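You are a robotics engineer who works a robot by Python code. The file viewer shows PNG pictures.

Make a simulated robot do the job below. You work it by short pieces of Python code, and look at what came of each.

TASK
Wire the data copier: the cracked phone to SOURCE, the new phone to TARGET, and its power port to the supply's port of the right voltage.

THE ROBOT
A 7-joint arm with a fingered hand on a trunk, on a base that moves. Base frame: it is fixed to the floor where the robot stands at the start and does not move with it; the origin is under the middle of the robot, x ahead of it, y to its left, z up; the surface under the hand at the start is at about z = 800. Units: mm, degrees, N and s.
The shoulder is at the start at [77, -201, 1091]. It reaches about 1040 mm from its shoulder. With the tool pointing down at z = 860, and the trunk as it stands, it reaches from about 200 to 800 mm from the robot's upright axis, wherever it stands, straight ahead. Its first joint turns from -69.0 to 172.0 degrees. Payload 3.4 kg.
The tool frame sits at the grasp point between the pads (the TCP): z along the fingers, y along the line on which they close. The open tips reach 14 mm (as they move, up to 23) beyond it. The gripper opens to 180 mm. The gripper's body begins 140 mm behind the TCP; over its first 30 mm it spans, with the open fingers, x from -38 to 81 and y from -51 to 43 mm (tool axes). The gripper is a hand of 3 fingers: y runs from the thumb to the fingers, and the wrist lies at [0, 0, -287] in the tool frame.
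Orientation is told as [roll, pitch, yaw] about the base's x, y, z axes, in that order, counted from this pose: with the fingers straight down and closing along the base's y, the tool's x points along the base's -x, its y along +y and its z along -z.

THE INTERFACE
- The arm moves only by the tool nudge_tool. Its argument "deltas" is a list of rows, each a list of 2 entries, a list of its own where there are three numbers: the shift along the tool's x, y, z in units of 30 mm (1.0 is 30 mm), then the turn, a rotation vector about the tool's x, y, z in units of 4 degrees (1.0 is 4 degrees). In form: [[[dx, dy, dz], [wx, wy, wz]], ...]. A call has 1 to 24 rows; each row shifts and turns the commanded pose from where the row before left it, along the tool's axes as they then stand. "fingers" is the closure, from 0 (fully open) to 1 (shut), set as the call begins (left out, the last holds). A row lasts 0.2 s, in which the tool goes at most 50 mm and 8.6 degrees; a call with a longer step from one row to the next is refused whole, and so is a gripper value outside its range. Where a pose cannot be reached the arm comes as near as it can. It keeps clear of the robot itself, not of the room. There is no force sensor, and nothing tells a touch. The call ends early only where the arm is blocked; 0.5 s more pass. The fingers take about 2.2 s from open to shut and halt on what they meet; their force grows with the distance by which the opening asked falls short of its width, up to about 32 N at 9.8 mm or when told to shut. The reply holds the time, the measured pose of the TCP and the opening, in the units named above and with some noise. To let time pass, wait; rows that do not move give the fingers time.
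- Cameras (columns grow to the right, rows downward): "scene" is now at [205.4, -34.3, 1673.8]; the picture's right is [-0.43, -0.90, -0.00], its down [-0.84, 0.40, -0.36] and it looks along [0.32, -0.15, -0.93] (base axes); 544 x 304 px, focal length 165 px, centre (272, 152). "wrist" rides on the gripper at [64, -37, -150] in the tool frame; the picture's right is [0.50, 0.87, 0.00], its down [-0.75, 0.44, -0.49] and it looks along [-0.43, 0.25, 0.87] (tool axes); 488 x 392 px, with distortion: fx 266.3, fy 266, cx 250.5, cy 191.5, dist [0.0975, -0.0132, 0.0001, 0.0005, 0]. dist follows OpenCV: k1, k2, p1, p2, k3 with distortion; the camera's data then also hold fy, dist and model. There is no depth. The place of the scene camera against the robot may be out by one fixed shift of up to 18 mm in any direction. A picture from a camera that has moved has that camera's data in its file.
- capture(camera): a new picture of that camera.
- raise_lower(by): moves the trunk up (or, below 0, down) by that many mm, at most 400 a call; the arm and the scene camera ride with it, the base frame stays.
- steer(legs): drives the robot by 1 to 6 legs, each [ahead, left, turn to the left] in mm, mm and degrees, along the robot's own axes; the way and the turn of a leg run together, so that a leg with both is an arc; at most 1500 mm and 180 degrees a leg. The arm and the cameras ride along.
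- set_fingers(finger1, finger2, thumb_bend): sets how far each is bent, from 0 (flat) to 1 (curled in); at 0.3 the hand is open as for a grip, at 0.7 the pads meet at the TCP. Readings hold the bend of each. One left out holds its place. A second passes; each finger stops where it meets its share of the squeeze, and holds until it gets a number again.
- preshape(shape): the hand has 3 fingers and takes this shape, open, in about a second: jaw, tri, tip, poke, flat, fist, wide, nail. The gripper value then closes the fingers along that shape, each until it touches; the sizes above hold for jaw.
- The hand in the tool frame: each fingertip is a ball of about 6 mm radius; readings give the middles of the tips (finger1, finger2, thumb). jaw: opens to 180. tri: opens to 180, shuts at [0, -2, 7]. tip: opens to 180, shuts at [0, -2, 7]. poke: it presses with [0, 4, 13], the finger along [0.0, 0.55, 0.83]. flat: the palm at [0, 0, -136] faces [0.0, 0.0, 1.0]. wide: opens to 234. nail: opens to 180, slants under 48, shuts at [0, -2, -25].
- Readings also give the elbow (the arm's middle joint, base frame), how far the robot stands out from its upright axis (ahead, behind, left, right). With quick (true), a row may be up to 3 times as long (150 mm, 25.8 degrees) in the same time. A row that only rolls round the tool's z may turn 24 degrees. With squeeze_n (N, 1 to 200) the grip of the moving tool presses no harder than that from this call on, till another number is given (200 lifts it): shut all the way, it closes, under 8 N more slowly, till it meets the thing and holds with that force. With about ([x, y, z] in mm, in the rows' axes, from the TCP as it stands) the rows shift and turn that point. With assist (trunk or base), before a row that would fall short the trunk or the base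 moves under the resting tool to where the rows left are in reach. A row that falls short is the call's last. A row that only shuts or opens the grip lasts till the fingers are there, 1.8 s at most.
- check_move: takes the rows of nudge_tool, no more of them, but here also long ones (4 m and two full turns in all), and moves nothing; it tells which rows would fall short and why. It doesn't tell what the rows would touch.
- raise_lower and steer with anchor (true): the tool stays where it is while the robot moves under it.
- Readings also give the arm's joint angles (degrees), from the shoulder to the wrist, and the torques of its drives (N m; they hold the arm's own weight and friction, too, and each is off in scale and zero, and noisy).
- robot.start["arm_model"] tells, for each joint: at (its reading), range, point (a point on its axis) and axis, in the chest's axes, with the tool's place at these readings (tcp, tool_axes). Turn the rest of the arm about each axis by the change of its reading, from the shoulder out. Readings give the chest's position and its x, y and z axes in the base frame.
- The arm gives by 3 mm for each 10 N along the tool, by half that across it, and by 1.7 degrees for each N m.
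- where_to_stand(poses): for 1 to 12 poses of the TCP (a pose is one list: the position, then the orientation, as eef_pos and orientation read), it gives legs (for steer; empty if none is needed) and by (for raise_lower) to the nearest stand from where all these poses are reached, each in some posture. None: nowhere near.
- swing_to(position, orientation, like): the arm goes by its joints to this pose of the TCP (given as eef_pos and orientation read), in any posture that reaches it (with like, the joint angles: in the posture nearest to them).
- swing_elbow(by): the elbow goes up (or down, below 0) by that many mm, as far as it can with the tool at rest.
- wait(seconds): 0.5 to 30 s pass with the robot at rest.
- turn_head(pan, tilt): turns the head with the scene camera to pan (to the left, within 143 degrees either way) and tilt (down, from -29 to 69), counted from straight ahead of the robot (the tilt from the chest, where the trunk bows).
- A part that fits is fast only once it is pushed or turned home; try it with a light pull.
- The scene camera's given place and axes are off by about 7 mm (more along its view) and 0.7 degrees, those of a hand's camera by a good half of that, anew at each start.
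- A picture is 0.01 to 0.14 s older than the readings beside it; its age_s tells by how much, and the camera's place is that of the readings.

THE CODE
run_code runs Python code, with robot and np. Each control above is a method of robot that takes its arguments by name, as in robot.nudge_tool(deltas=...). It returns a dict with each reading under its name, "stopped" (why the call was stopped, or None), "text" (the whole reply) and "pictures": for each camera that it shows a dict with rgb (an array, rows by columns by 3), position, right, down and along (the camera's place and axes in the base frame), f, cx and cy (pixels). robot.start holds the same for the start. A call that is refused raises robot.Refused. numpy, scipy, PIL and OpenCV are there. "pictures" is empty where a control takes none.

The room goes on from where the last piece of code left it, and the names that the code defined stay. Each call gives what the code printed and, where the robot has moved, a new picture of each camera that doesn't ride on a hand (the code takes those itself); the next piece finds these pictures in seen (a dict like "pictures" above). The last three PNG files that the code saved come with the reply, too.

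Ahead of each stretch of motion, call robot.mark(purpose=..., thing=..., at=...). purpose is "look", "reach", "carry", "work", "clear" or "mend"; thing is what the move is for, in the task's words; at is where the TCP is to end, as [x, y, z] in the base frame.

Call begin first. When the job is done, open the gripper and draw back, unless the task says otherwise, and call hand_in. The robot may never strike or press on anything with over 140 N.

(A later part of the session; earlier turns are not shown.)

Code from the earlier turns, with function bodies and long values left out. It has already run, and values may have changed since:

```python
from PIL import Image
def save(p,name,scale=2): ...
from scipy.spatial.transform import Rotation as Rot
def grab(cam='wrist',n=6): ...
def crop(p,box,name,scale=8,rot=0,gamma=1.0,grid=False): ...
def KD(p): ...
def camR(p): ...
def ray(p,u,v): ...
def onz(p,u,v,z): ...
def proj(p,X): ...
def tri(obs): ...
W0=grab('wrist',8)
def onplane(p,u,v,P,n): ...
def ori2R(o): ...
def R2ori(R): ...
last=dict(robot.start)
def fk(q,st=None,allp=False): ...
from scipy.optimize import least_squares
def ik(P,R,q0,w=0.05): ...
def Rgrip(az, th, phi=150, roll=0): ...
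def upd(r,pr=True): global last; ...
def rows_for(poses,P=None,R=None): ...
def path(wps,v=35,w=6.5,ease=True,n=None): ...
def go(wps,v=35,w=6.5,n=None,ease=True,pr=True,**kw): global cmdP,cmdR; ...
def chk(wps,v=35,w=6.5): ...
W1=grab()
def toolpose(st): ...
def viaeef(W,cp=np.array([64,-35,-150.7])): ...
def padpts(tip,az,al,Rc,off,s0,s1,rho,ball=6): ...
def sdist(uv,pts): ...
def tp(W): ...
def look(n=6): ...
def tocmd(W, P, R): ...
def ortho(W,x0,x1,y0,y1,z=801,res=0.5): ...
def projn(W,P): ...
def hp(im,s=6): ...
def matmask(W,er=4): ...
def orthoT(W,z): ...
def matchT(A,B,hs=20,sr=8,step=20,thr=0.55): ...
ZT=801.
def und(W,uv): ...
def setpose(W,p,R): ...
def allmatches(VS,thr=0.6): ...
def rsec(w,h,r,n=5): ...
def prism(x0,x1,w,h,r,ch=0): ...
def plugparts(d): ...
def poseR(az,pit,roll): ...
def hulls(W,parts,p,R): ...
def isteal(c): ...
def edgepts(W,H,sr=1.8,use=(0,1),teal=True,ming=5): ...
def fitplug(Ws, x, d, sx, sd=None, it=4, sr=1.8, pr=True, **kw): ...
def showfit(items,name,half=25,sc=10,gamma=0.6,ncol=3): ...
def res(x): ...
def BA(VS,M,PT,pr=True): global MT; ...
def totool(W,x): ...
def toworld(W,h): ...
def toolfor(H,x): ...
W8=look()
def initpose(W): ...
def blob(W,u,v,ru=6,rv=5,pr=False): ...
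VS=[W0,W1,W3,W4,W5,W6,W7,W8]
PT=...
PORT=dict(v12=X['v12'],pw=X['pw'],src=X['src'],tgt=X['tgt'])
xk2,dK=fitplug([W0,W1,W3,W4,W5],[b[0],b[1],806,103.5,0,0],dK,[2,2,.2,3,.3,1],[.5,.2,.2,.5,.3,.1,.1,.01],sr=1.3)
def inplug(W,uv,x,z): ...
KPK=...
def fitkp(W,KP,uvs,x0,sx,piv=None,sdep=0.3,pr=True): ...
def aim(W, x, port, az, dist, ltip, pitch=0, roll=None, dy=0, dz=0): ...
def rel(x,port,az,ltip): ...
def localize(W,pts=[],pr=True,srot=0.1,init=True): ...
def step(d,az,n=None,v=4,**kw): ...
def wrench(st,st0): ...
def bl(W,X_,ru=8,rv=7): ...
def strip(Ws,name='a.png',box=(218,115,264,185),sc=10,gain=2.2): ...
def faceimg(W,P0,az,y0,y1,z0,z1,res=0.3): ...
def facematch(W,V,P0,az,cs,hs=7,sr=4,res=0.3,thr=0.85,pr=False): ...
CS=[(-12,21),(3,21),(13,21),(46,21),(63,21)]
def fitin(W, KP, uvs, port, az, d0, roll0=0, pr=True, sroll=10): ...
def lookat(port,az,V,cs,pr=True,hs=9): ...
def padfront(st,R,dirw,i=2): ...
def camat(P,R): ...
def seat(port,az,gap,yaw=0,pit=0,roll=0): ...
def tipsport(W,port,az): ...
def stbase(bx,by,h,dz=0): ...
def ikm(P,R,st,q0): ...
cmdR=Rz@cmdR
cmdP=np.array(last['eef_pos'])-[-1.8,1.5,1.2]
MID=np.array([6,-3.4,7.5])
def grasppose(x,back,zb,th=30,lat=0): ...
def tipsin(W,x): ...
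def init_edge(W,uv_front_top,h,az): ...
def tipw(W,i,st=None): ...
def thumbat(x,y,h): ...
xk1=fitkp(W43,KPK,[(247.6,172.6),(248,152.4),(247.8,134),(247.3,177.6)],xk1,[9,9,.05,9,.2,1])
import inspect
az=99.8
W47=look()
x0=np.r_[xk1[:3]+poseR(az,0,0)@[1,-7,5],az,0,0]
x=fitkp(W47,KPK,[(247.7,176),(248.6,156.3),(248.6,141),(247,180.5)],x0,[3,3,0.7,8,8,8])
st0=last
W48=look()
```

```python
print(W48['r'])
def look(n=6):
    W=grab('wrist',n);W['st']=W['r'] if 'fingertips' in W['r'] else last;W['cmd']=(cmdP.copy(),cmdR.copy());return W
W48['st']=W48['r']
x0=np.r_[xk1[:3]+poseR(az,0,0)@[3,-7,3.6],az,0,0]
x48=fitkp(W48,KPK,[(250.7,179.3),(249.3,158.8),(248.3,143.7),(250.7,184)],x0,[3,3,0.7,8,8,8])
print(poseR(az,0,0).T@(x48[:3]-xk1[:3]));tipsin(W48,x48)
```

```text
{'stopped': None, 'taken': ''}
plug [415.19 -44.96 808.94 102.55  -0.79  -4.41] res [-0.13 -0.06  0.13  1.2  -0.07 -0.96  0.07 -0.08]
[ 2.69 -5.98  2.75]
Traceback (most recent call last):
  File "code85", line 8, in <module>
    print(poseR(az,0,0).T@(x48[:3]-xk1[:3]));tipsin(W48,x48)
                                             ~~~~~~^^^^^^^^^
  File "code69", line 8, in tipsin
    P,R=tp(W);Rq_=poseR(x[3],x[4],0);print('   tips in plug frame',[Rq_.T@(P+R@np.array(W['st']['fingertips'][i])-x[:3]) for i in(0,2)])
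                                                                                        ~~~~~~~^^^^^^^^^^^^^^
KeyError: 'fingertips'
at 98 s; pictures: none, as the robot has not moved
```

```python
upd(robot.wait(seconds=0.5))
W49=look();localize(W49);tipsin(W49,x48);print(wrench(last,st0))
strip([W48,W49],'a.png',box=(225,130,275,195),sc=11,gain=2.2)
```

```text
t 98.7 stop None P [419.5 -60.6 818.9] dP [-1.65 -0.63  1.15] dR [0.02 0.1  0.08] q [68.7, 63.9, -49.3, 71.7, -77.4, 104.4, 16.9] bend [0.69, 0.22, 0.69] tips [[7.3, 5.1, 5.4], [-93.6, 53.8, 1.7], [0.1, -12.0, 9.1]]
loc n 340 [ 0.03  0.56  0.06  0.1   0.03 -0.  ] mat res 0.08 pt res [] vs cmd [-1.28 -0.92  2.65]
   tips in plug frame [array([-16.89,   6.97,   4.66]), array([-17.66, -11.43,   0.32])]
[ 0.23  0.93 -1.72]
at 99 s; pictures: scene, a.png
```

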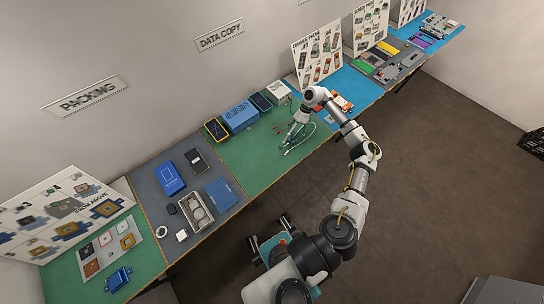

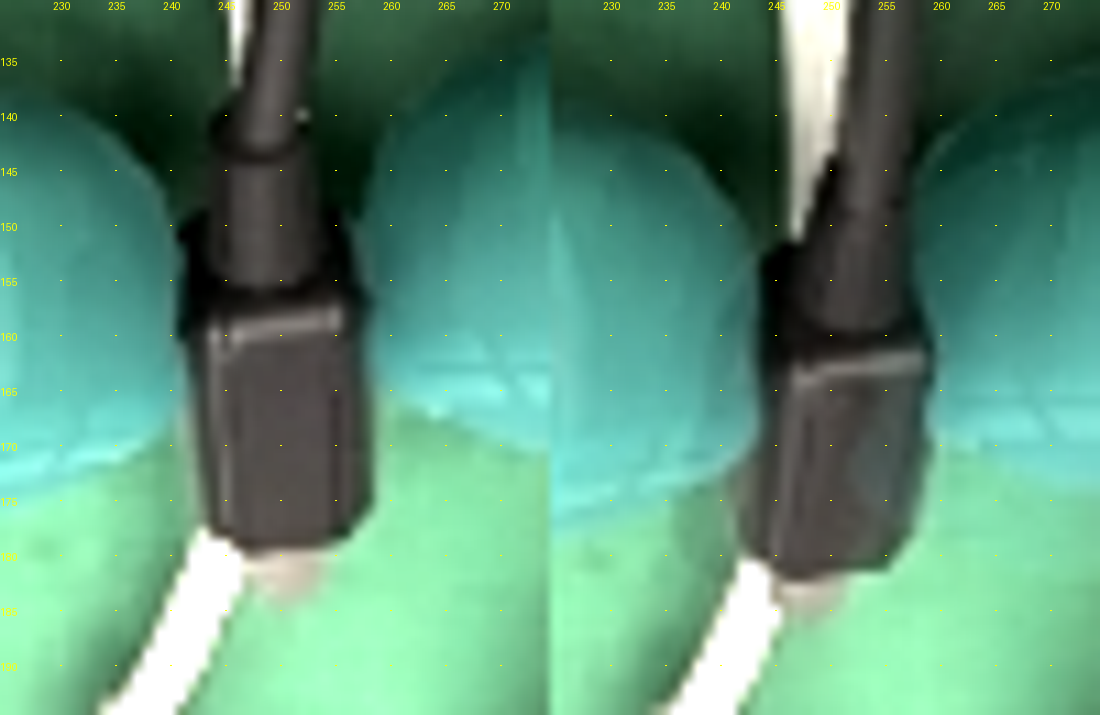

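```python
x49=fitkp(W49,KPK,[(249.7,181.8),(252.3,162.7),(253.3,149),(248,185.5)],x48,[3,3,0.7,8,8,20])
print(poseR(az,0,0).T@(x49[:3]-xk1[:3]));tipsin(W49,x49)
crop(W49,(225,130,275,195),'a.png',14,gamma=0.55,grid=5)
```

```text
plug [415.64 -42.49 808.2   95.92  -3.27  -6.1 ] res [-0.16 -0.23  0.15  1.56 -0.08 -1.19  0.1  -0.05]
[ 5.05 -6.84  2.02]
   tips in plug frame [array([-20.22,   5.68,   4.48]), array([-18.67, -12.69,   0.23])]
at 99 s; pictures: a.png
```

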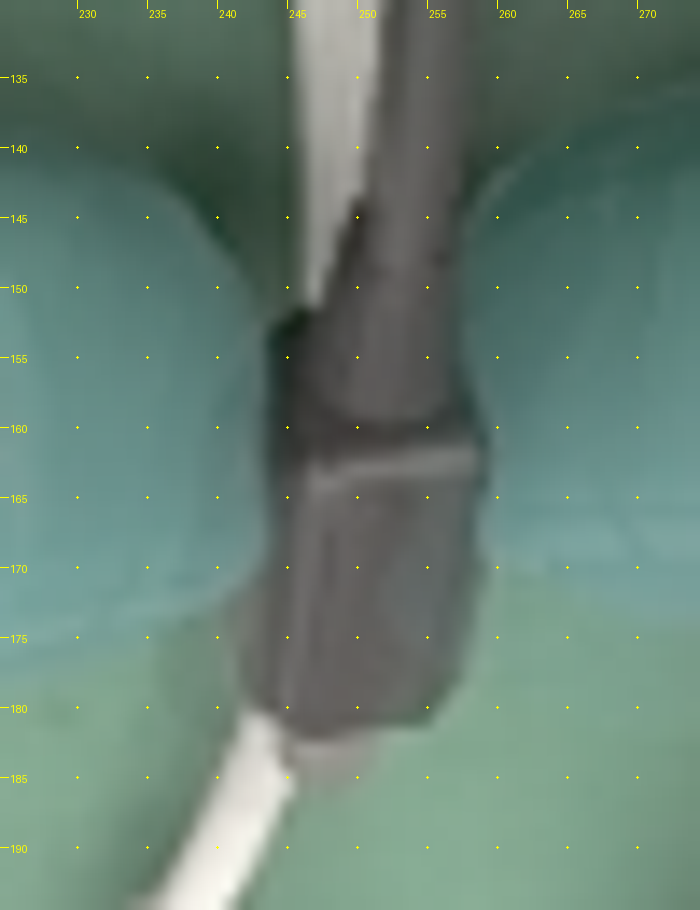

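```python
def look(n=6):
    W=grab('wrist',n);W['st']=last;W['cmd']=(cmdP.copy(),cmdR.copy());return W
robot.mark(purpose='carry',thing='power cable plug for the copier',at=[float(v) for v in cmdP+[0,0,25]])
step([0,0,25],az,n=5)
W50=look();localize(W50)
strip([W47,W49,W50],'a.png',box=(228,130,272,195),sc=9,gain=2.2)
print(projn(W50,tp(W50)[0]+tp(W50)[1]@MID))
```

```text
t 100.6 stop None P [419.7 -59.4 842.8] dP [-1.45  0.57  0.05] dR [0.02 0.1  0.08] q [70.9, 63.9, -48.7, 72.1, -77.0, 106.8, 18.5] bend [0.66, 0.22, 0.66] tips [[14.6, 4.0, 8.8], [-93.6, 53.8, 1.7], [0.0, -8.5, 3.2]]
loc n 432 [ 0.76  0.24 -0.46  0.07 -0.01 -0.06] mat res 0.07 pt res [] vs cmd [-1.85 -1.11  2.59]
[[247.68 158.99]]
at 101 s; pictures: scene, a.png
```

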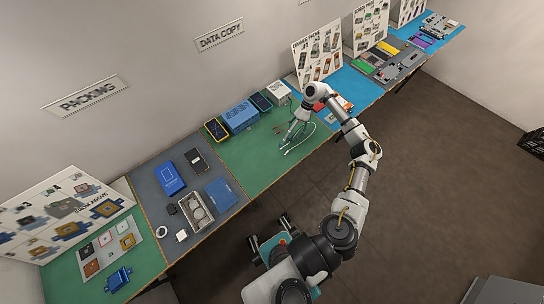

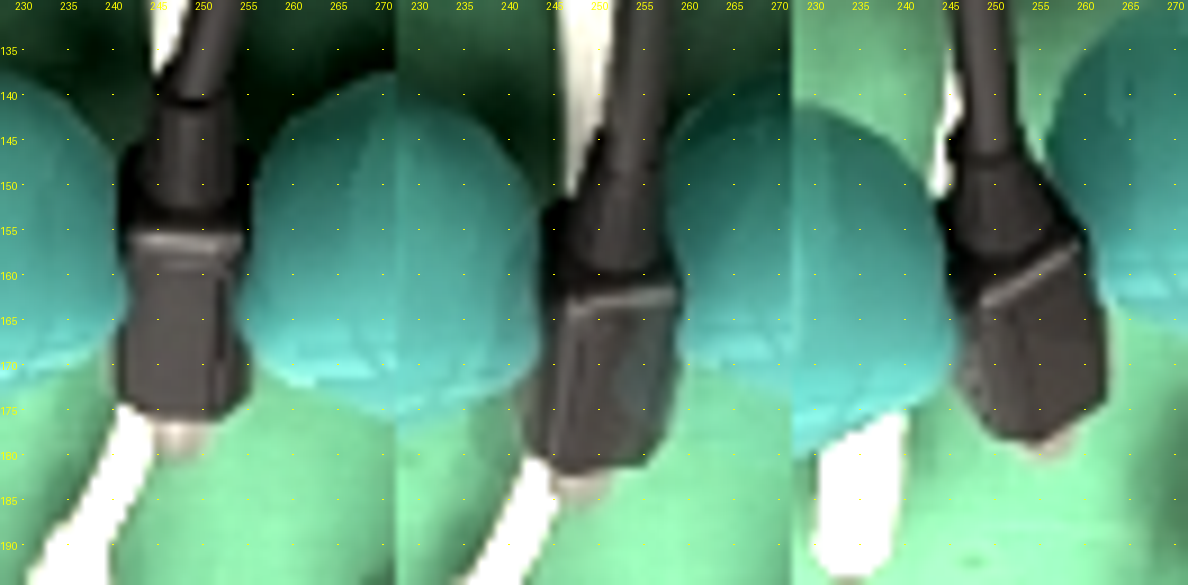

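```python
upd(robot.wait(seconds=0.5))
W51=look();localize(W51)
strip([W50,W51],'a.png',box=(225,125,280,195),sc=10,gain=2.2)
Image.fromarray(np.clip(W51['rgb'],0,255).astype(np.uint8)).resize((976,784),Image.BICUBIC).save('b.png')
```

```text
t 101.1 stop None P [419.7 -59.4 842.8] dP [-1.45  0.57  0.05] dR [0.02 0.1  0.08] q [70.9, 63.9, -48.7, 72.1, -77.0, 106.8, 18.4] bend [0.66, 0.22, 0.66] tips [[14.6, 4.0, 8.8], [-93.6, 53.8, 1.7], [0.0, -8.5, 3.2]]
loc n 431 [ 0.59  0.17 -0.23  0.05 -0.01 -0.07] mat res 0.07 pt res [] vs cmd [-2.04 -1.15  2.84]
at 101 s; pictures: scene, a.png, b.png
```

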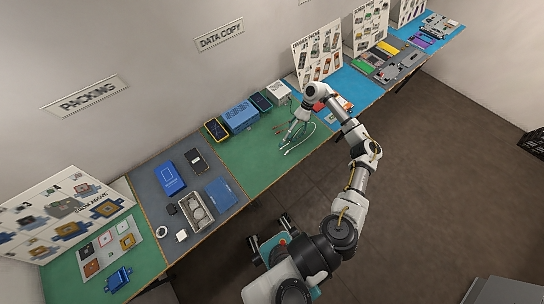

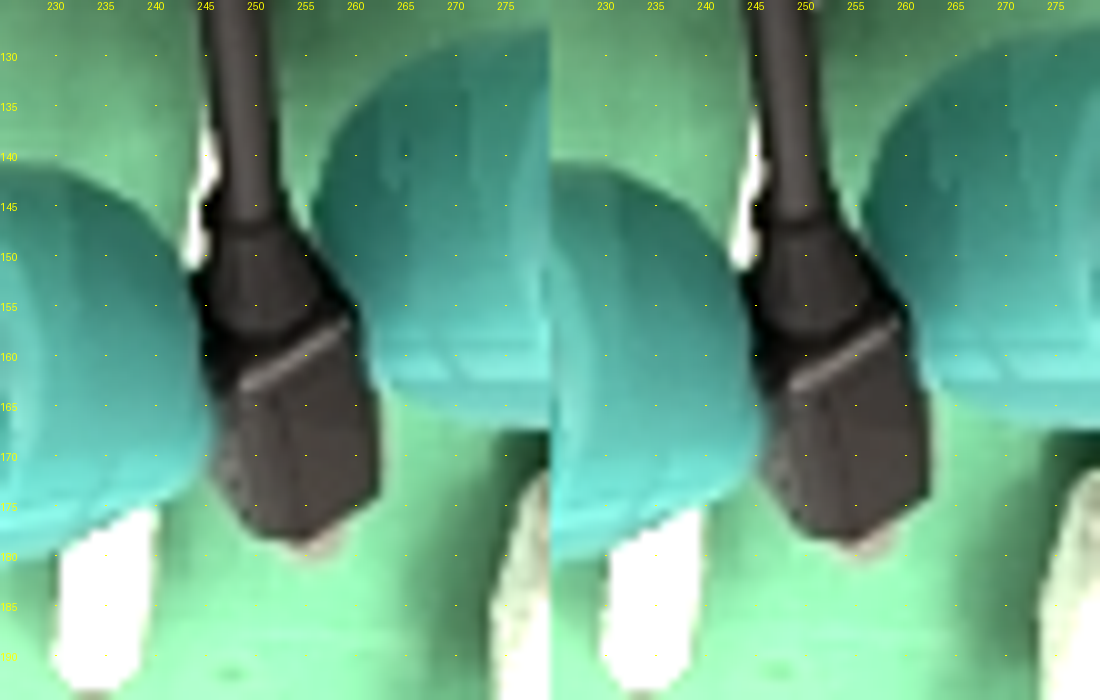

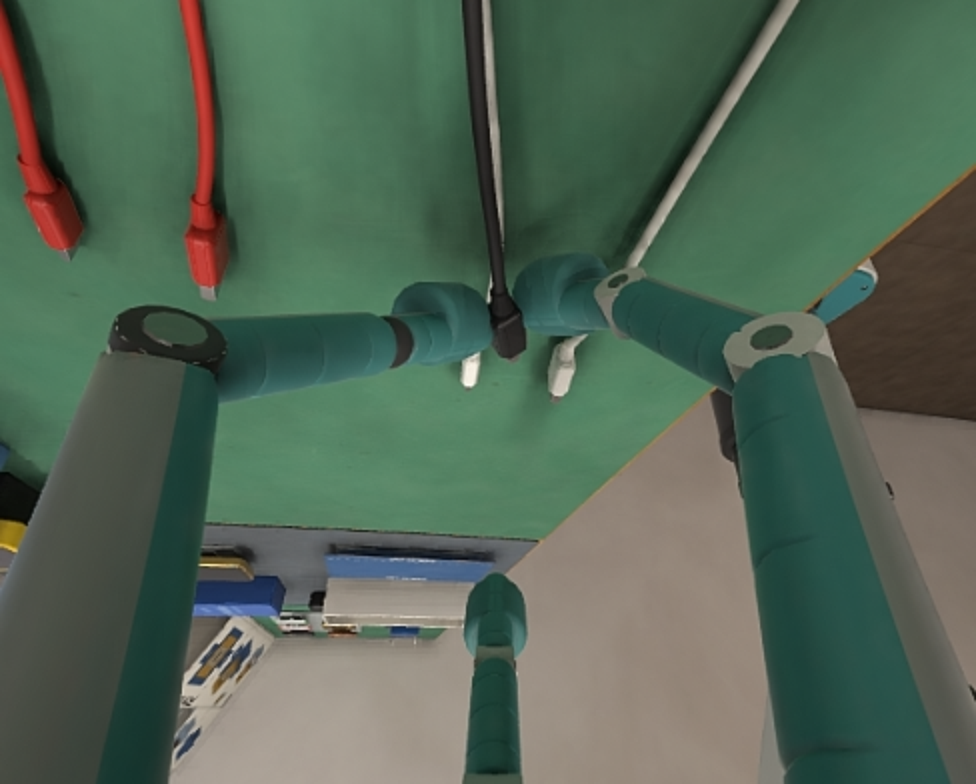

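```python
S=grab('scene',16)
crop(S,(215,85,335,175),'a.png',9)
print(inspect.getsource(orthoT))
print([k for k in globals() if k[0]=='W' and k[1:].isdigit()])
x0=np.r_[xk1[:3]+poseR(az,0,0)@[3,-7,27],az+10,-10,-30]
P,R=tp(W51);tips=np.array(last['fingertips'])[[0,2]];print(P+R@tips.mean(0))
```

```text
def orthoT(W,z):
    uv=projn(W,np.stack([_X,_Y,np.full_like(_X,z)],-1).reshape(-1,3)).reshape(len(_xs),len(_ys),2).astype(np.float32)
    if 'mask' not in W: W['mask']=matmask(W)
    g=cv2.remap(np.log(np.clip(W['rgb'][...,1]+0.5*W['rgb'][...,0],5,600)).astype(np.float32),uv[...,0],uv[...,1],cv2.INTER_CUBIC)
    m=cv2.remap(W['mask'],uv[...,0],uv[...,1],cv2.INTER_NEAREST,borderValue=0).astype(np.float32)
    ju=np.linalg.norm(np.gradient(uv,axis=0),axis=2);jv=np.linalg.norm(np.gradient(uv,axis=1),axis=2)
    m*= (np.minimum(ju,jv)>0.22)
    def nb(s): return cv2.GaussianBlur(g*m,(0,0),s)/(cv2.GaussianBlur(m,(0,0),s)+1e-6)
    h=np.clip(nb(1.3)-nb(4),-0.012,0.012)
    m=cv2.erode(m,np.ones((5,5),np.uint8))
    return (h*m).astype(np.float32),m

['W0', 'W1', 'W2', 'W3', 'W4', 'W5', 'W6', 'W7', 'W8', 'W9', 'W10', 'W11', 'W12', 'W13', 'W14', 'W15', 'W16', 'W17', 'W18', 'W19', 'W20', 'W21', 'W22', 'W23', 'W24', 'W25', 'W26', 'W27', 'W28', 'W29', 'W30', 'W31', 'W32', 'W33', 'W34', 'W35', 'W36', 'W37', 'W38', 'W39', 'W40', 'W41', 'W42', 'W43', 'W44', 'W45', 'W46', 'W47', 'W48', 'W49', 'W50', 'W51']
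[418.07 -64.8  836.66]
at 101 s; pictures: a.png
```

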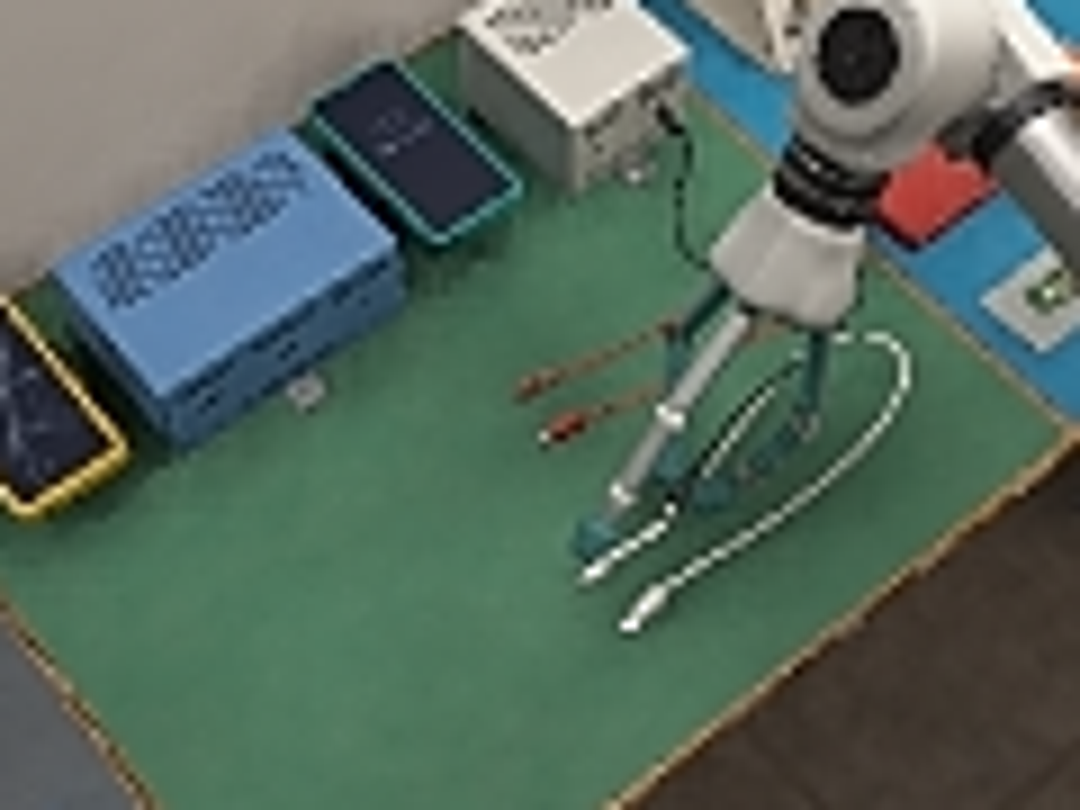

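```python
def fitheld(W,KP,uvs,x0,tips=None,srot=(15,15,20),ymid=0.7,pr=True,bx=(-17,2),bz=(0,2.0)):
    # plug between the two balls: their mid lies near the plug's mid plane
    idx=[i for i,u in enumerate(uvs) if u is not None];uv=np.array([uvs[i] for i in idx]);P,R=tp(W)
    t=np.array(W['st']['fingertips'])[[0,2]] if tips is None else tips; T=t@R.T+P;m=T.mean(0)
    def f(x):
        Rx=poseR(*x[3:]);l=Rx.T@(m-x[:3])
        return np.r_[((projn(W,KP[idx]@Rx.T+x[:3])-uv)/0.4).ravel(),(x[3:]-x0[3:])/srot,l[1]/ymid,(l[0]-bx[0])/bx[1],(l[2]-bz[0])/bz[1]]
    s=least_squares(f,x0);x=s.x;Rx=poseR(*x[3:])
    if pr: print('plug',x,'res',(s.fun[:2*len(idx)]*.4).round(2),'balls',[(Rx.T@(q-x[:3])).round(1) for q in T])
    return x
x0=np.r_[[413,-46,834],az+10,-10,-30]
x51=fitheld(W51,KPK,[(257.3,176.2),(254,159.7),(249.3,146.7),(256.2,180.3)],x0)
showfit([(W51,x51,dK)],'a.png',half=30,sc=12)
```

```text
plug [413.08 -48.16 833.34 105.85  -8.22 -34.1 ] res [-0.16  0.17  0.8   0.97 -0.65 -0.75 -0.09 -0.31] balls [array([-17.6,   9.2,   2.3]), array([-17.8, -10.5,  -1.2])]
at 101 s; pictures: a.png
```

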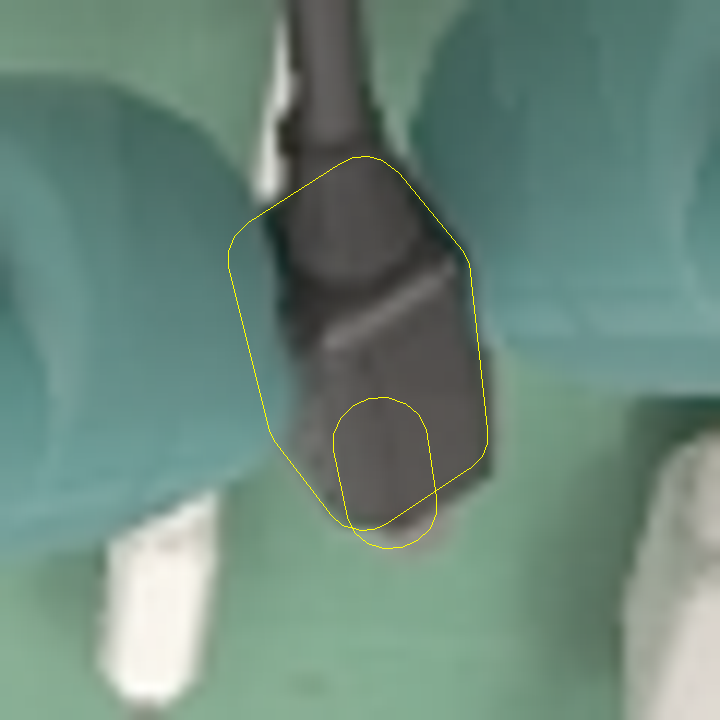

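```python
AZ=-1.7
Pe,Re=aim(W51,x51,PORT['pw'],AZ,55,9.3,pitch=-3,dz=8)
Pf,Rf=aim(W51,x51,PORT['pw'],AZ,-9,9.3)
print(Pe,Re[:,2],Pf)
Rm=Rot.from_rotvec(0.55*Rot.from_matrix(Re@cmdR.T).as_rotvec()).as_matrix()@cmdR
wps=[(np.array([480,-30,895.]),Rm),(Pe+[-25,0,22],Re),(Pe,Re)]
chk(wps+[(Pf,Rf)])
```

```text
[582.19   5.12 858.24] [ 0.57 -0.07 -0.82] [645.6    3.23 848.94]
every row is in reach
fingertips at the last pose, as now bent (base frame): [[643.0, 15.0, 836.0], [729.0, -8.0, 914.0], [642.0, -3.0, 844.0]]
at 101 s; pictures: scene
```

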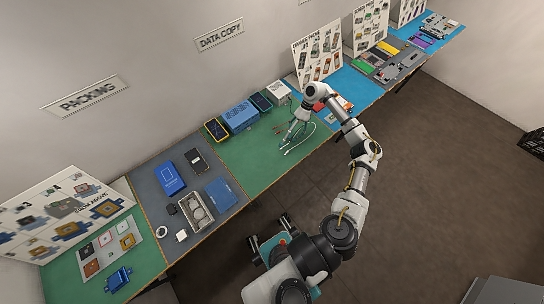

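```python
robot.mark(purpose='carry',thing='power cable plug to the copier power port',at=[float(v) for v in Pe])
go(wps,v=30,w=6)
W52=look();localize(W52)
Image.fromarray(np.clip(W52['rgb'],0,255).astype(np.uint8)).resize((976,784),Image.BICUBIC).save('b.png')
strip([W51,W52],'a.png',box=(225,125,280,215),sc=8,gain=1.8)
```

```text
t 106.0 stop None P [579.3   6.9 857.6] dP [-2.89  1.78 -0.64] dR [-0.1   0.38 -0.13] q [73.7, 59.2, -50.6, 104.3, -119.9, 79.3, 154.4] bend [0.66, 0.22, 0.66] tips [[13.7, 2.4, 8.6], [-93.6, 53.8, 1.7], [0.0, -8.5, 3.2]]
loc n 271 [-2.18  1.17  1.82  0.22 -0.03  0.2 ] mat res 0.12 pt res [] vs cmd [-4.98 -0.23  2.36]
at 106 s; pictures: scene, b.png, a.png
```

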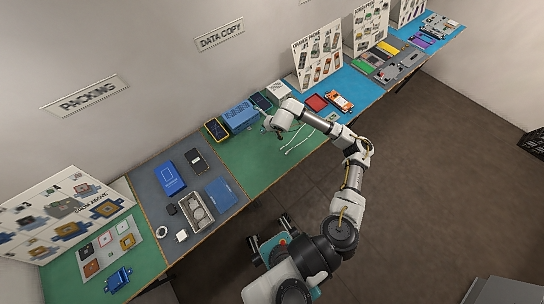

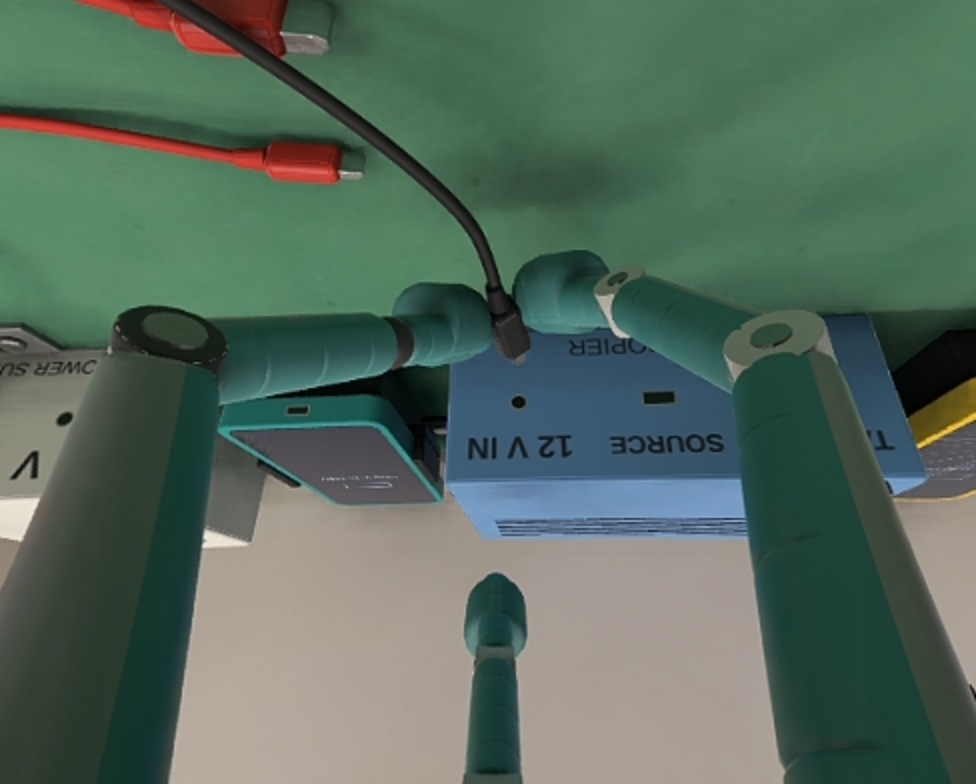

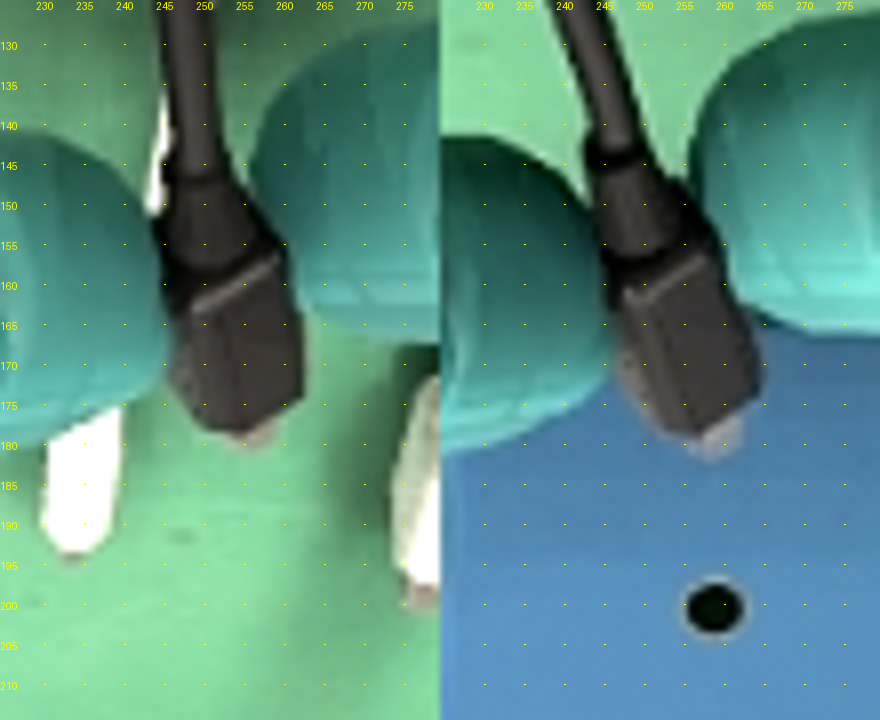

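```python
W52=look(16);localize(W52)
crop(W52,(60,0,200,100),'a.png',8,gamma=0.8)
crop(W52,(120,185,380,245),'b.png',5,gamma=0.8,grid=10)
print(PT, CS)
```

```text
loc n 272 [-2.25  1.15  1.73  0.19 -0.02  0.21] mat res 0.12 pt res [] vs cmd [-5.01 -0.23  2.35]
{'v12': {0: (np.float64(91.98667565841674), np.float64(176.50671587098216)), 7: (np.float64(244.16413012229646), np.float64(193.2608769412345))}, 'v5': {0: (np.float64(126.86262995764343), np.float64(192.56952090932876)), 7: (np.float64(300.84885895791007), np.float64(193.61097467185746))}, 'teal': {0: (187.7, 220.8), 1: (np.float64(77.87345862826459), np.float64(156.22248474493531)), 7: (np.float64(419.6889392084649), np.float64(194.3499268529977))}, 'pw': {0: (np.float64(238.49594657663854), np.float64(245.23488263812726)), 1: (np.float64(134.91358083151815), np.float64(213.36352197854234))}, 'src': {0: (np.float64(266.35451750253276), np.float64(258.7877308697778)), 1: (np.float64(161.2022263702514), np.float64(236.23040734490561))}, 'tgt': {0: (np.float64(292.62827603093297), np.float64(271.7068423010093)), 1: (np.float64(182.54380508035248), np.float64(255.15175575018418))}, 'sA': {0: (56.5, 179), 7: (212.8, 229.3)}, 'sB': {0: (134.2, 212.7), 7: (335.7, 230.7)}, 'sC': {0: (106, 266.3), 7: (308.3, 270)}, 'sD': {0: (35, 240.5), 7: (225.3, 268.7)}} [(-12, 21), (3, 21), (13, 21), (46, 21), (63, 21)]
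at 106 s; pictures: a.png, b.png
```

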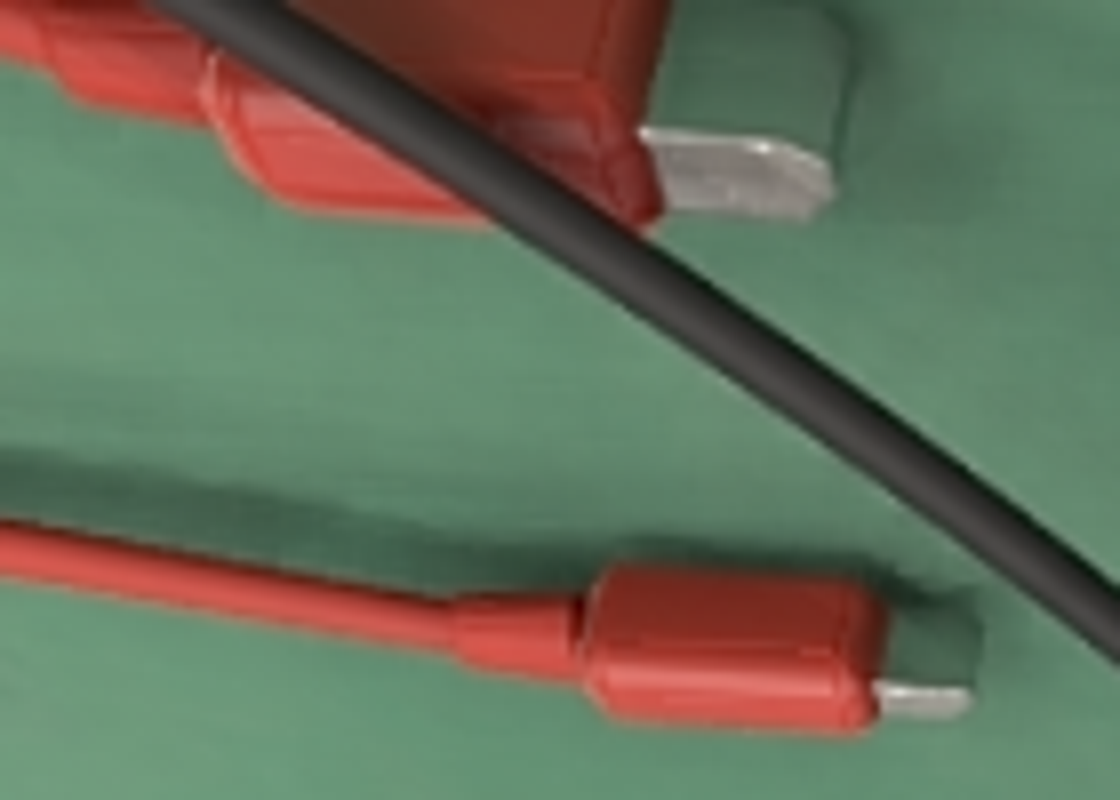

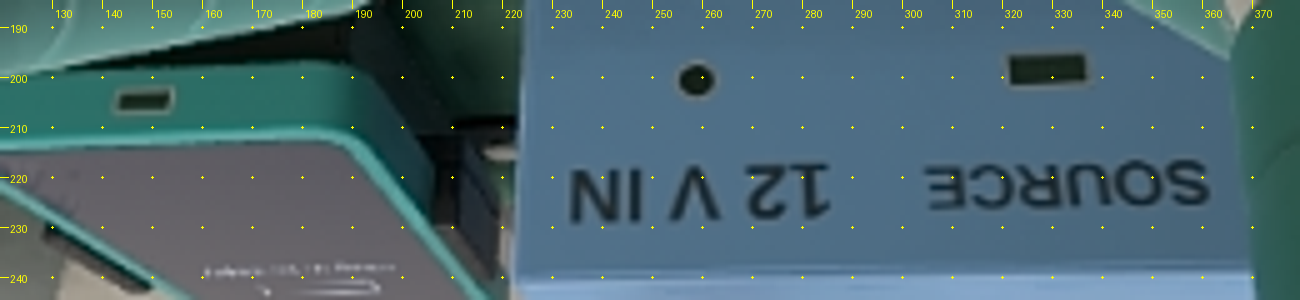

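```python
VS2=VS+[W52]
PT['pw'][8]=blob(W52,259,200.5,6,6,True);PT['src'][8]=blob(W52,329,198.3,11,6,True);PT['teal'][8]=blob(W52,148.5,204.7,8,5,True)
MM=allmatches(VS2)
X=BA(VS2,MM,PT)
for k in X: print(k,X[k],PORT.get(k),[ (projn(VS2[i],X[k])[0]-uv).round(2) for i,uv in PT[k].items()])
```

```text
blob 258.85 200.62 area 32.2
blob 328.9 198.4 area 85.4
blob 148.35 204.88 area 27.5
rms 0.3385571186239087 mount [ 0.6   1.07  5.62  0.09  0.22 -0.35  0.85]
0 vs cam [0.48 0.32 0.1 ] [ 0.18  0.4  -0.28] vs eef [ 0.58 -1.79  2.56] [-0.19  0.22 -0.08] vs cmd 
1 vs cam [ 0.94 -0.37 -0.92] [ 0.06  0.26 -0.34] vs eef [ 1.76 -2.79  1.64] [-0.14 -0.11 -0.02] vs cmd 
2 vs cam [ 1.52 -0.75 -0.46] [ 0.01  0.21 -0.39] vs eef [ 0.31 -1.81  2.77] [-0.02 -0.07 -0.03] vs cmd [-0.49 -1.31  2.57]
3 vs cam [ 0.18 -0.05 -0.14] [ 0.04  0.09 -0.03] vs eef [ 0.66 -2.61  3.26] [-0.03 -0.2   0.22] vs cmd [-0.6  -0.6   3.89]
4 vs cam [0.06 0.6  1.02] [ 0.14  0.24 -0.38] vs eef [ 1.82 -1.78  3.17] [-0.01  0.05 -0.1 ] vs cmd [-0.76 -1.81  5.7 ]
5 vs cam [-0.63  0.84 -0.04] [ 0.08  0.22 -0.42] vs eef [ 1.04 -3.31  1.98] [ 0.06 -0.04 -0.03] vs cmd [-0.29 -1.51  4.9 ]
6 vs cam [-0.46 -1.22 -1.23] [ 0.06  0.12 -0.44] vs eef [ 1.22 -1.96  1.64] [ 0.06 -0.01 -0.07] vs cmd [-0.92 -0.96  3.36]
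7 vs cam [-0.55 -0.1   0.44] [ 0.09  0.31 -0.44] vs eef [-2.03 -1.06  0.44] [-0.01  0.09 -0.16] vs cmd [-3.47  0.28  3.03]
8 vs cam [-1.28  0.5   1.44] [ 0.24  0.18 -0.18] vs eef [-1.69 -2.85  2.81] [ 0.03  0.14 -0.08] vs cmd [-4.58 -1.06  2.17]
v12 [ 651.88 -260.65  840.52] [ 651.56 -259.84  840.57] [array([-0.03, -0.  ]), array([ 0.02, -0.01])]
v5 [ 653.53 -206.87  840.65] [ 653.23 -206.1   840.68] [array([ 0.05, -0.01]), array([-0.02,  0.02])]
teal [656.75 -99.5  840.74] None [array([0.31, 0.15]), array([-4.92,  3.88]), array([ 0.09, -0.08]), array([-0.3 , -0.61])]
pw [660.35   3.39 841.06] [659.64   3.86 841.67] [array([0.06, 0.04]), array([-0.02, -0.01]), array([-0.02, -0.01])]
src [662.4   65.18 841.19] [662.66  66.53 840.56] [array([-0.03, -0.01]), array([0.02, 0.16]), array([-0.04, -0.06])]
tgt [664.79 127.43 840.76] [664.48 128.37 840.96] [array([ 0.03, -0.04]), array([-0.04,  0.02])]
sA [ 652.   -287.95  877.1 ] None [array([0.53, 0.09]), array([-0.24,  0.06])]
sB [ 654.51 -180.25  877.83] None [array([ 0.18, -0.03]), array([-0.08,  0.06])]
sC [ 781.43 -184.82  879.11] None [array([-0.74,  0.02]), array([ 0.27, -0.12])]
sD [ 776.31 -290.85  879.19] None [array([0.07, 0.02]), array([-0.06,  0.02])]
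at 106 s; pictures: none, as the robot has not moved
```

```python
del PT['teal'][1]
X=BA(VS2,MM,PT,pr=False)
for k in ['v12','v5','teal','pw','src','tgt']: PORT[k]=X[k].copy();print(k,X[k])
REFO=[orthoT(W,ZT) for W in (W0,W1,W8,W52)]
AZ=-1.9
x0=toworld(W52,totool(W51,x51))
x52=fitheld(W52,KPK,[(260.7,176.2),(253,159.3),(246.5,143.3),(260,181.3)],x0)
x52b,_=fitplug([W52],x52,dK,[1.5,1.5,1.5,6,6,8])
showfit([(W52,x52,dK),(W52,x52b,dK)],'a.png',half=28,sc=10)
rel(x52,PORT['pw'],AZ,9.3);rel(x52b,PORT['pw'],AZ,9.3)
```

```text
v12 [ 651.93 -260.69  840.48]
v5 [ 653.57 -206.9   840.63]
teal [657.1  -99.5  840.87]
pw [660.35   3.37 841.05]
src [662.4   65.16 841.18]
tgt [664.79 127.42 840.74]
plug [590.46   7.97 850.99   4.34  -0.25 -30.48] res [-0.89  0.48  0.71 -0.24 -0.48  0.16  0.41 -0.24] balls [array([-15.1,   7.6,   0.1]), array([-16.2, -10.6,  -1.3])]
pose [595.59   8.01 848.3    3.89   2.87 -20.91] dims [20.27 10.05 10.    2.22  9.35  5.28  5.3   2.65] n [40] rms 0.39
tip rel port (axial,left,up) [-60.75   3.28   9.9 ] yaw 6.2 pitch -0.3 roll -30.5
tip rel port (axial,left,up) [-55.63   3.42   7.72] yaw 5.8 pitch 2.9 roll -20.9
at 106 s; pictures: a.png
```

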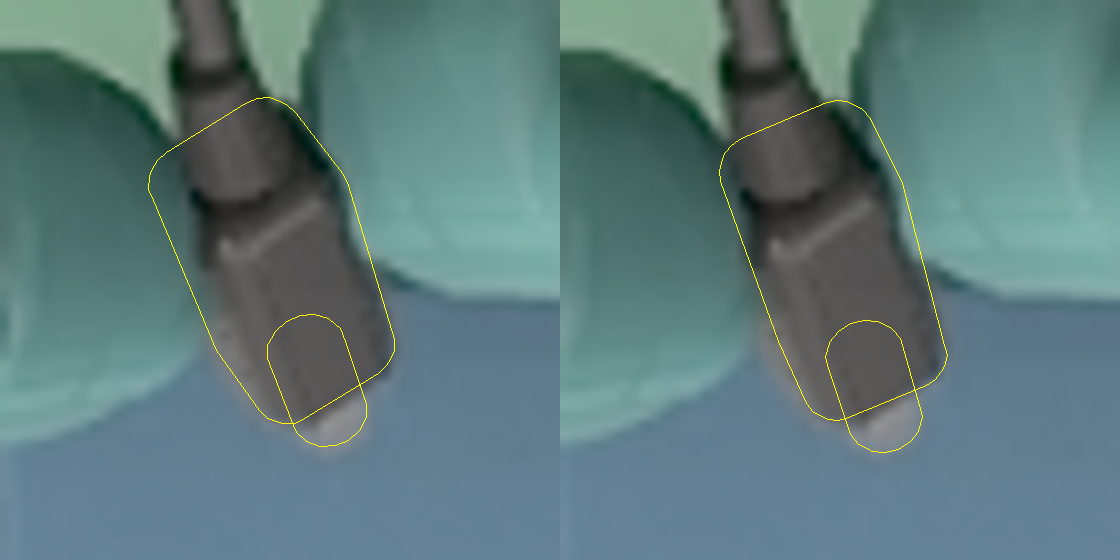

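```python
def kpK(x):
    R=poseR(*x[3:]);R0_=poseR(x[3],x[4],0)
    return np.array([x[:3]+R@KPK[0],x[:3]+R@KPK[1],x[:3]+R0_@KPK[2],x[:3]+R0_@KPK[3]]),R
def fitK(W,uvs,ang,x0,port=None,az=None,pr=True,bx=(-17,2),bz=(0,2.0)):
    # uvs: top-front, top-rear highlight, relief end, tip ; ang: picture angle of the top-rear edge (deg, du>0)
    idx=[i for i,u in enumerate(uvs) if u is not None];uv=np.array([uvs[i] for i in idx]);P,R=tp(W)
    T=np.array(W['st']['fingertips'])[[0,2]]@R.T+P;m=T.mean(0)
    def f(x):
        K,Rx=kpK(x);l=Rx.T@(m-x[:3]);e=projn(W,[K[1]+Rx[:,1]*3,K[1]-Rx[:,1]*3]);d=e[0]-e[1]
        o=[((projn(W,K[idx])-uv)/0.4).ravel(),(x[3:]-x0[3:])/20,[(np.degrees(np.arctan2(d[1],d[0]))-ang)/2]]
        if port is None: o.append([l[1]/0.7,(l[0]-bx[0])/bx[1],(l[2]-bz[0])/bz[1]])
        else:
            q=Rx.T@(port-x[:3]);o.append([q[1]/0.25,q[2]/0.25])
        return np.concatenate(o)
    s=least_squares(f,x0);x=s.x;Rx=poseR(*x[3:])
    if pr: print('plug',x,'res',(s.fun[:2*len(idx)]*.4).round(2),'balls',[(Rx.T@(q-x[:3])).round(1) for q in T], 'gap' if port is not None else '',(Rx.T@(port-x[:3])).round(2) if port is not None else '')
    return x
crop(W52,(238,135,272,188),'a.png',18,gamma=0.6,grid=5)
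x52=fitK(W52,[(260.7,176.2),(253,159.3),(246.5,143.3),(259.3,181.6)],-36,x52)
rel(x52,PORT['pw'],AZ,9.3)
showfit([(W52,x52,dK)],'b.png',half=28,sc=10)
```

```text
plug [590.44   8.17 850.99   4.98  -0.4  -32.55] res [-0.37  0.28  0.9  -0.34 -0.75  0.3  -0.03 -0.08] balls [array([-15. ,   7.6,   0.3]), array([-16.3, -10.6,  -1.7])]  
tip rel port (axial,left,up) [-60.79   3.59   9.87] yaw 6.9 pitch -0.4 roll -32.6
at 106 s; pictures: a.png, b.png
```

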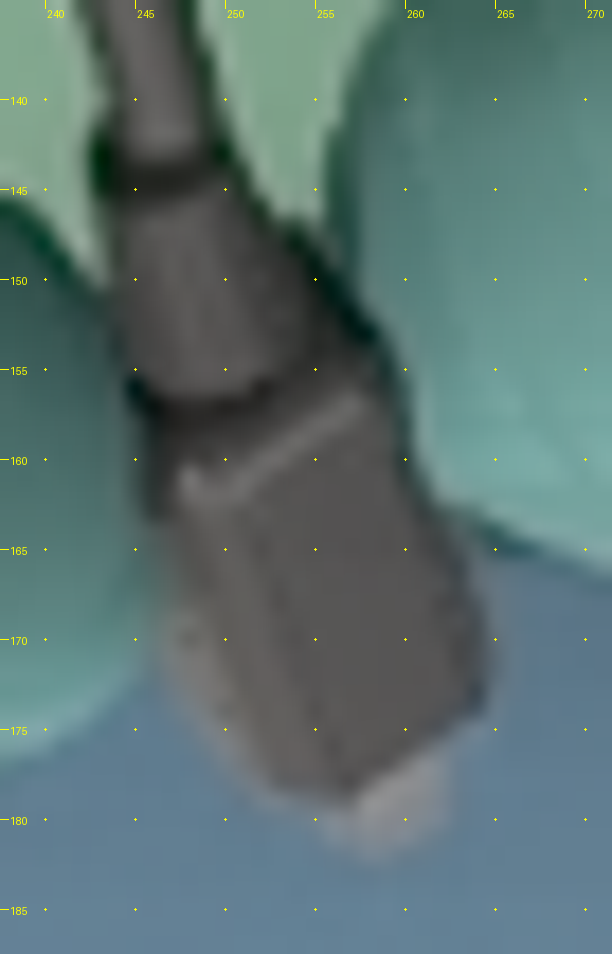

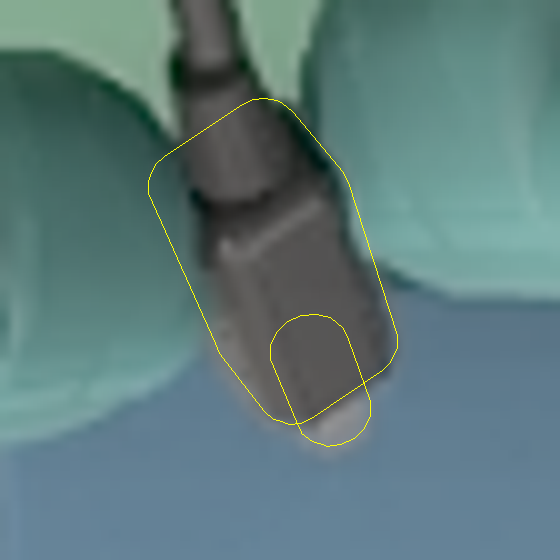

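```python
CSP=[(-13,22),(0,22),(15,22),(48,22),(62,22)]
Pe,Re=aim(W52,x52,PORT['pw'],AZ,9,9.3,dz=1)
robot.mark(purpose='carry',thing='power cable plug to the copier power port',at=[float(v) for v in Pe])
go([(Pe,Re)],v=14,w=3)
W53=lookat(PORT['pw'],AZ,W52,CSP)
crop(W53,(238,135,278,200),'a.png',15,gamma=0.6,grid=5)
Image.fromarray(np.clip(W53['rgb'],0,255).astype(np.uint8)).resize((976,784),Image.BICUBIC).save('b.png')
```

```text
t 107.6 stop None P [631.5   3.8 848.3] dP [-1.83  1.3  -0.91] dR [ 0.09  0.33 -0.2 ] q [75.9, 51.1, -51.9, 95.8, -126.9, 81.6, 159.0] bend [0.66, 0.22, 0.66] tips [[13.7, 2.4, 8.6], [-93.6, 53.8, 1.7], [0.0, -8.5, 3.2]]
loc n 206 [-0.06  0.   -0.04 -0.02  0.01 -0.  ] mat res 0.1 pt res [[-0.06, 0.0], [0.0, -0.04], [0.04, 0.02], [0.03, -0.0]] vs cmd [-4.43  0.43  2.08]
port px [259.06 182.6 ]
at 108 s; pictures: scene, a.png, b.png
```

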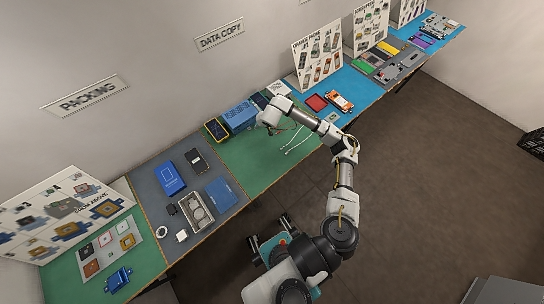

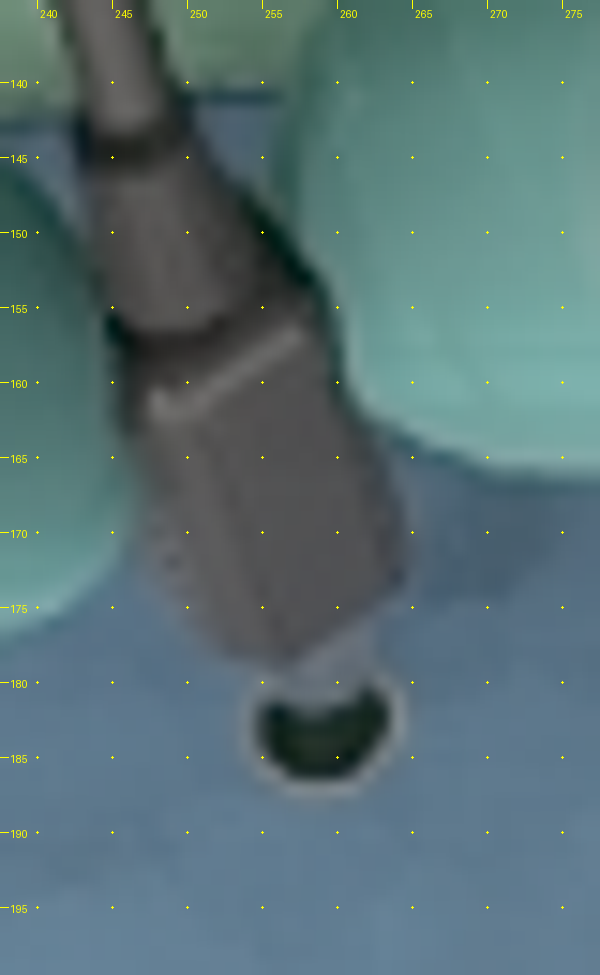

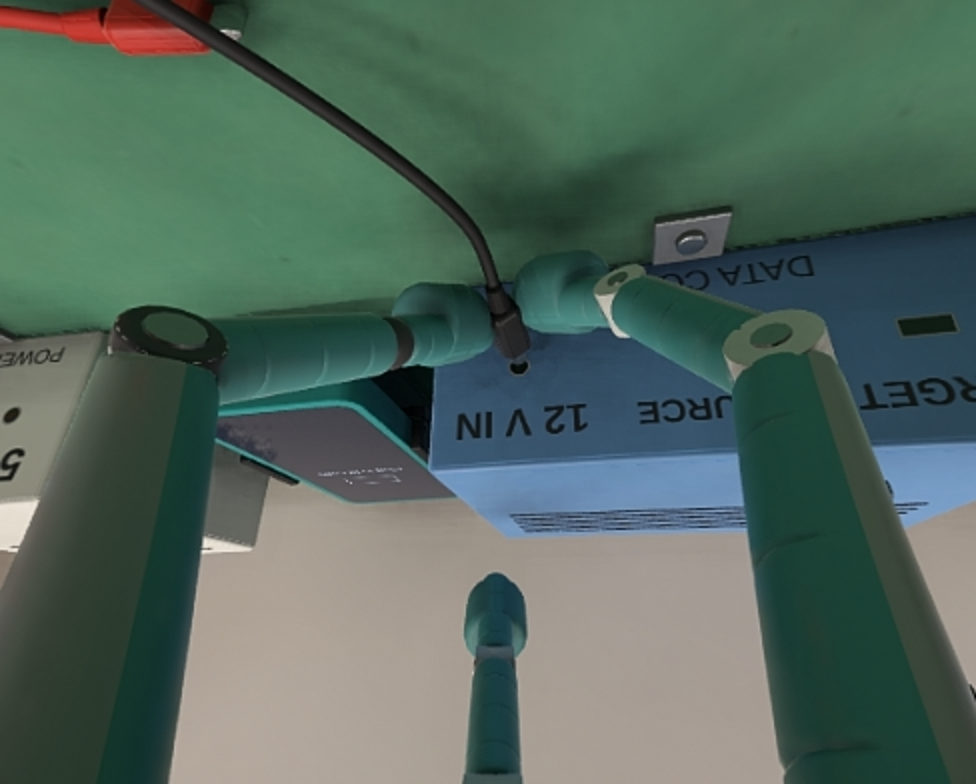

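```python
x53=fitK(W53,[(260.7,176.2),(253,159.3),(246.5,143.3),(258.7,181.5)],-36,toworld(W53,totool(W52,x52)))
t=rel(x53,PORT['pw'],AZ,9.3)
los=poseR(AZ,0,0).T@(PORT['pw']-W53['position']);los/=np.linalg.norm(los);print(los)
tipsport(W53,PORT['pw'],AZ)
```

```text
plug [642.03   5.3  842.05  -2.43  -0.07 -33.25] res [-0.61  0.22  0.92 -0.36 -0.69  0.32  0.15 -0.03] balls [array([-14.8,   7.7,   0.4]), array([-16.1, -10.4,  -1.9])]  
tip rel port (axial,left,up) [-9.07  1.24  0.99] yaw -0.5 pitch -0.1 roll -33.3
[ 0.88 -0.15 -0.46]
tips rel port [array([-33.14,   8.11,  -2.88]), array([-34.56,  -8.31,   5.13])]
at 108 s; pictures: none, as the robot has not moved
```

```python
Rz=poseR(AZ,0,0);c0=cmdP.copy();st0=last
robot.mark(purpose='work',thing='power cable plug into the copier power port',at=[float(v) for v in c0+Rz@[11,-1.2,-1]])
go([(c0+Rz@(np.array([-2.5,0.3,0.6])-t),cmdR),(c0+Rz@(np.array([1.8,0,0])-t),cmdR)],v=3,n=5)
W54=lookat(PORT['pw'],AZ,W52,CSP);print(wrench(last,st0))
crop(W54,(238,135,278,200),'a.png',15,gamma=0.6,grid=5)
t=rel(toworld(W54,totool(W53,x53)),PORT['pw'],AZ,9.3)
```

```text
t 109.0 stop None P [641.4   0.5 848.4] dP [-2.76 -0.4   0.18] dR [-0.02  0.46 -0.1 ] q [76.3, 50.0, -51.9, 93.5, -127.2, 81.1, 157.8] bend [0.66, 0.22, 0.66] tips [[16.0, 1.1, 9.9], [-93.6, 53.8, 1.7], [0.0, -8.5, 3.2]]
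loc n 167 [ 0.11 -0.02 -0.13  0.   -0.02 -0.02] mat res 0.12 pt res [[-0.03, 0.04], [0.01, -0.05], [-0.01, -0.01], [-0.04, -0.02]] vs cmd [-5.4  -0.92  2.1 ]
port px [260.3  176.94]
[2.89 0.33 1.11]
tip rel port (axial,left,up) [ 0.88 -1.43  0.02] yaw -0.6 pitch -0.1 roll -33.3
at 109 s; pictures: scene, a.png
```

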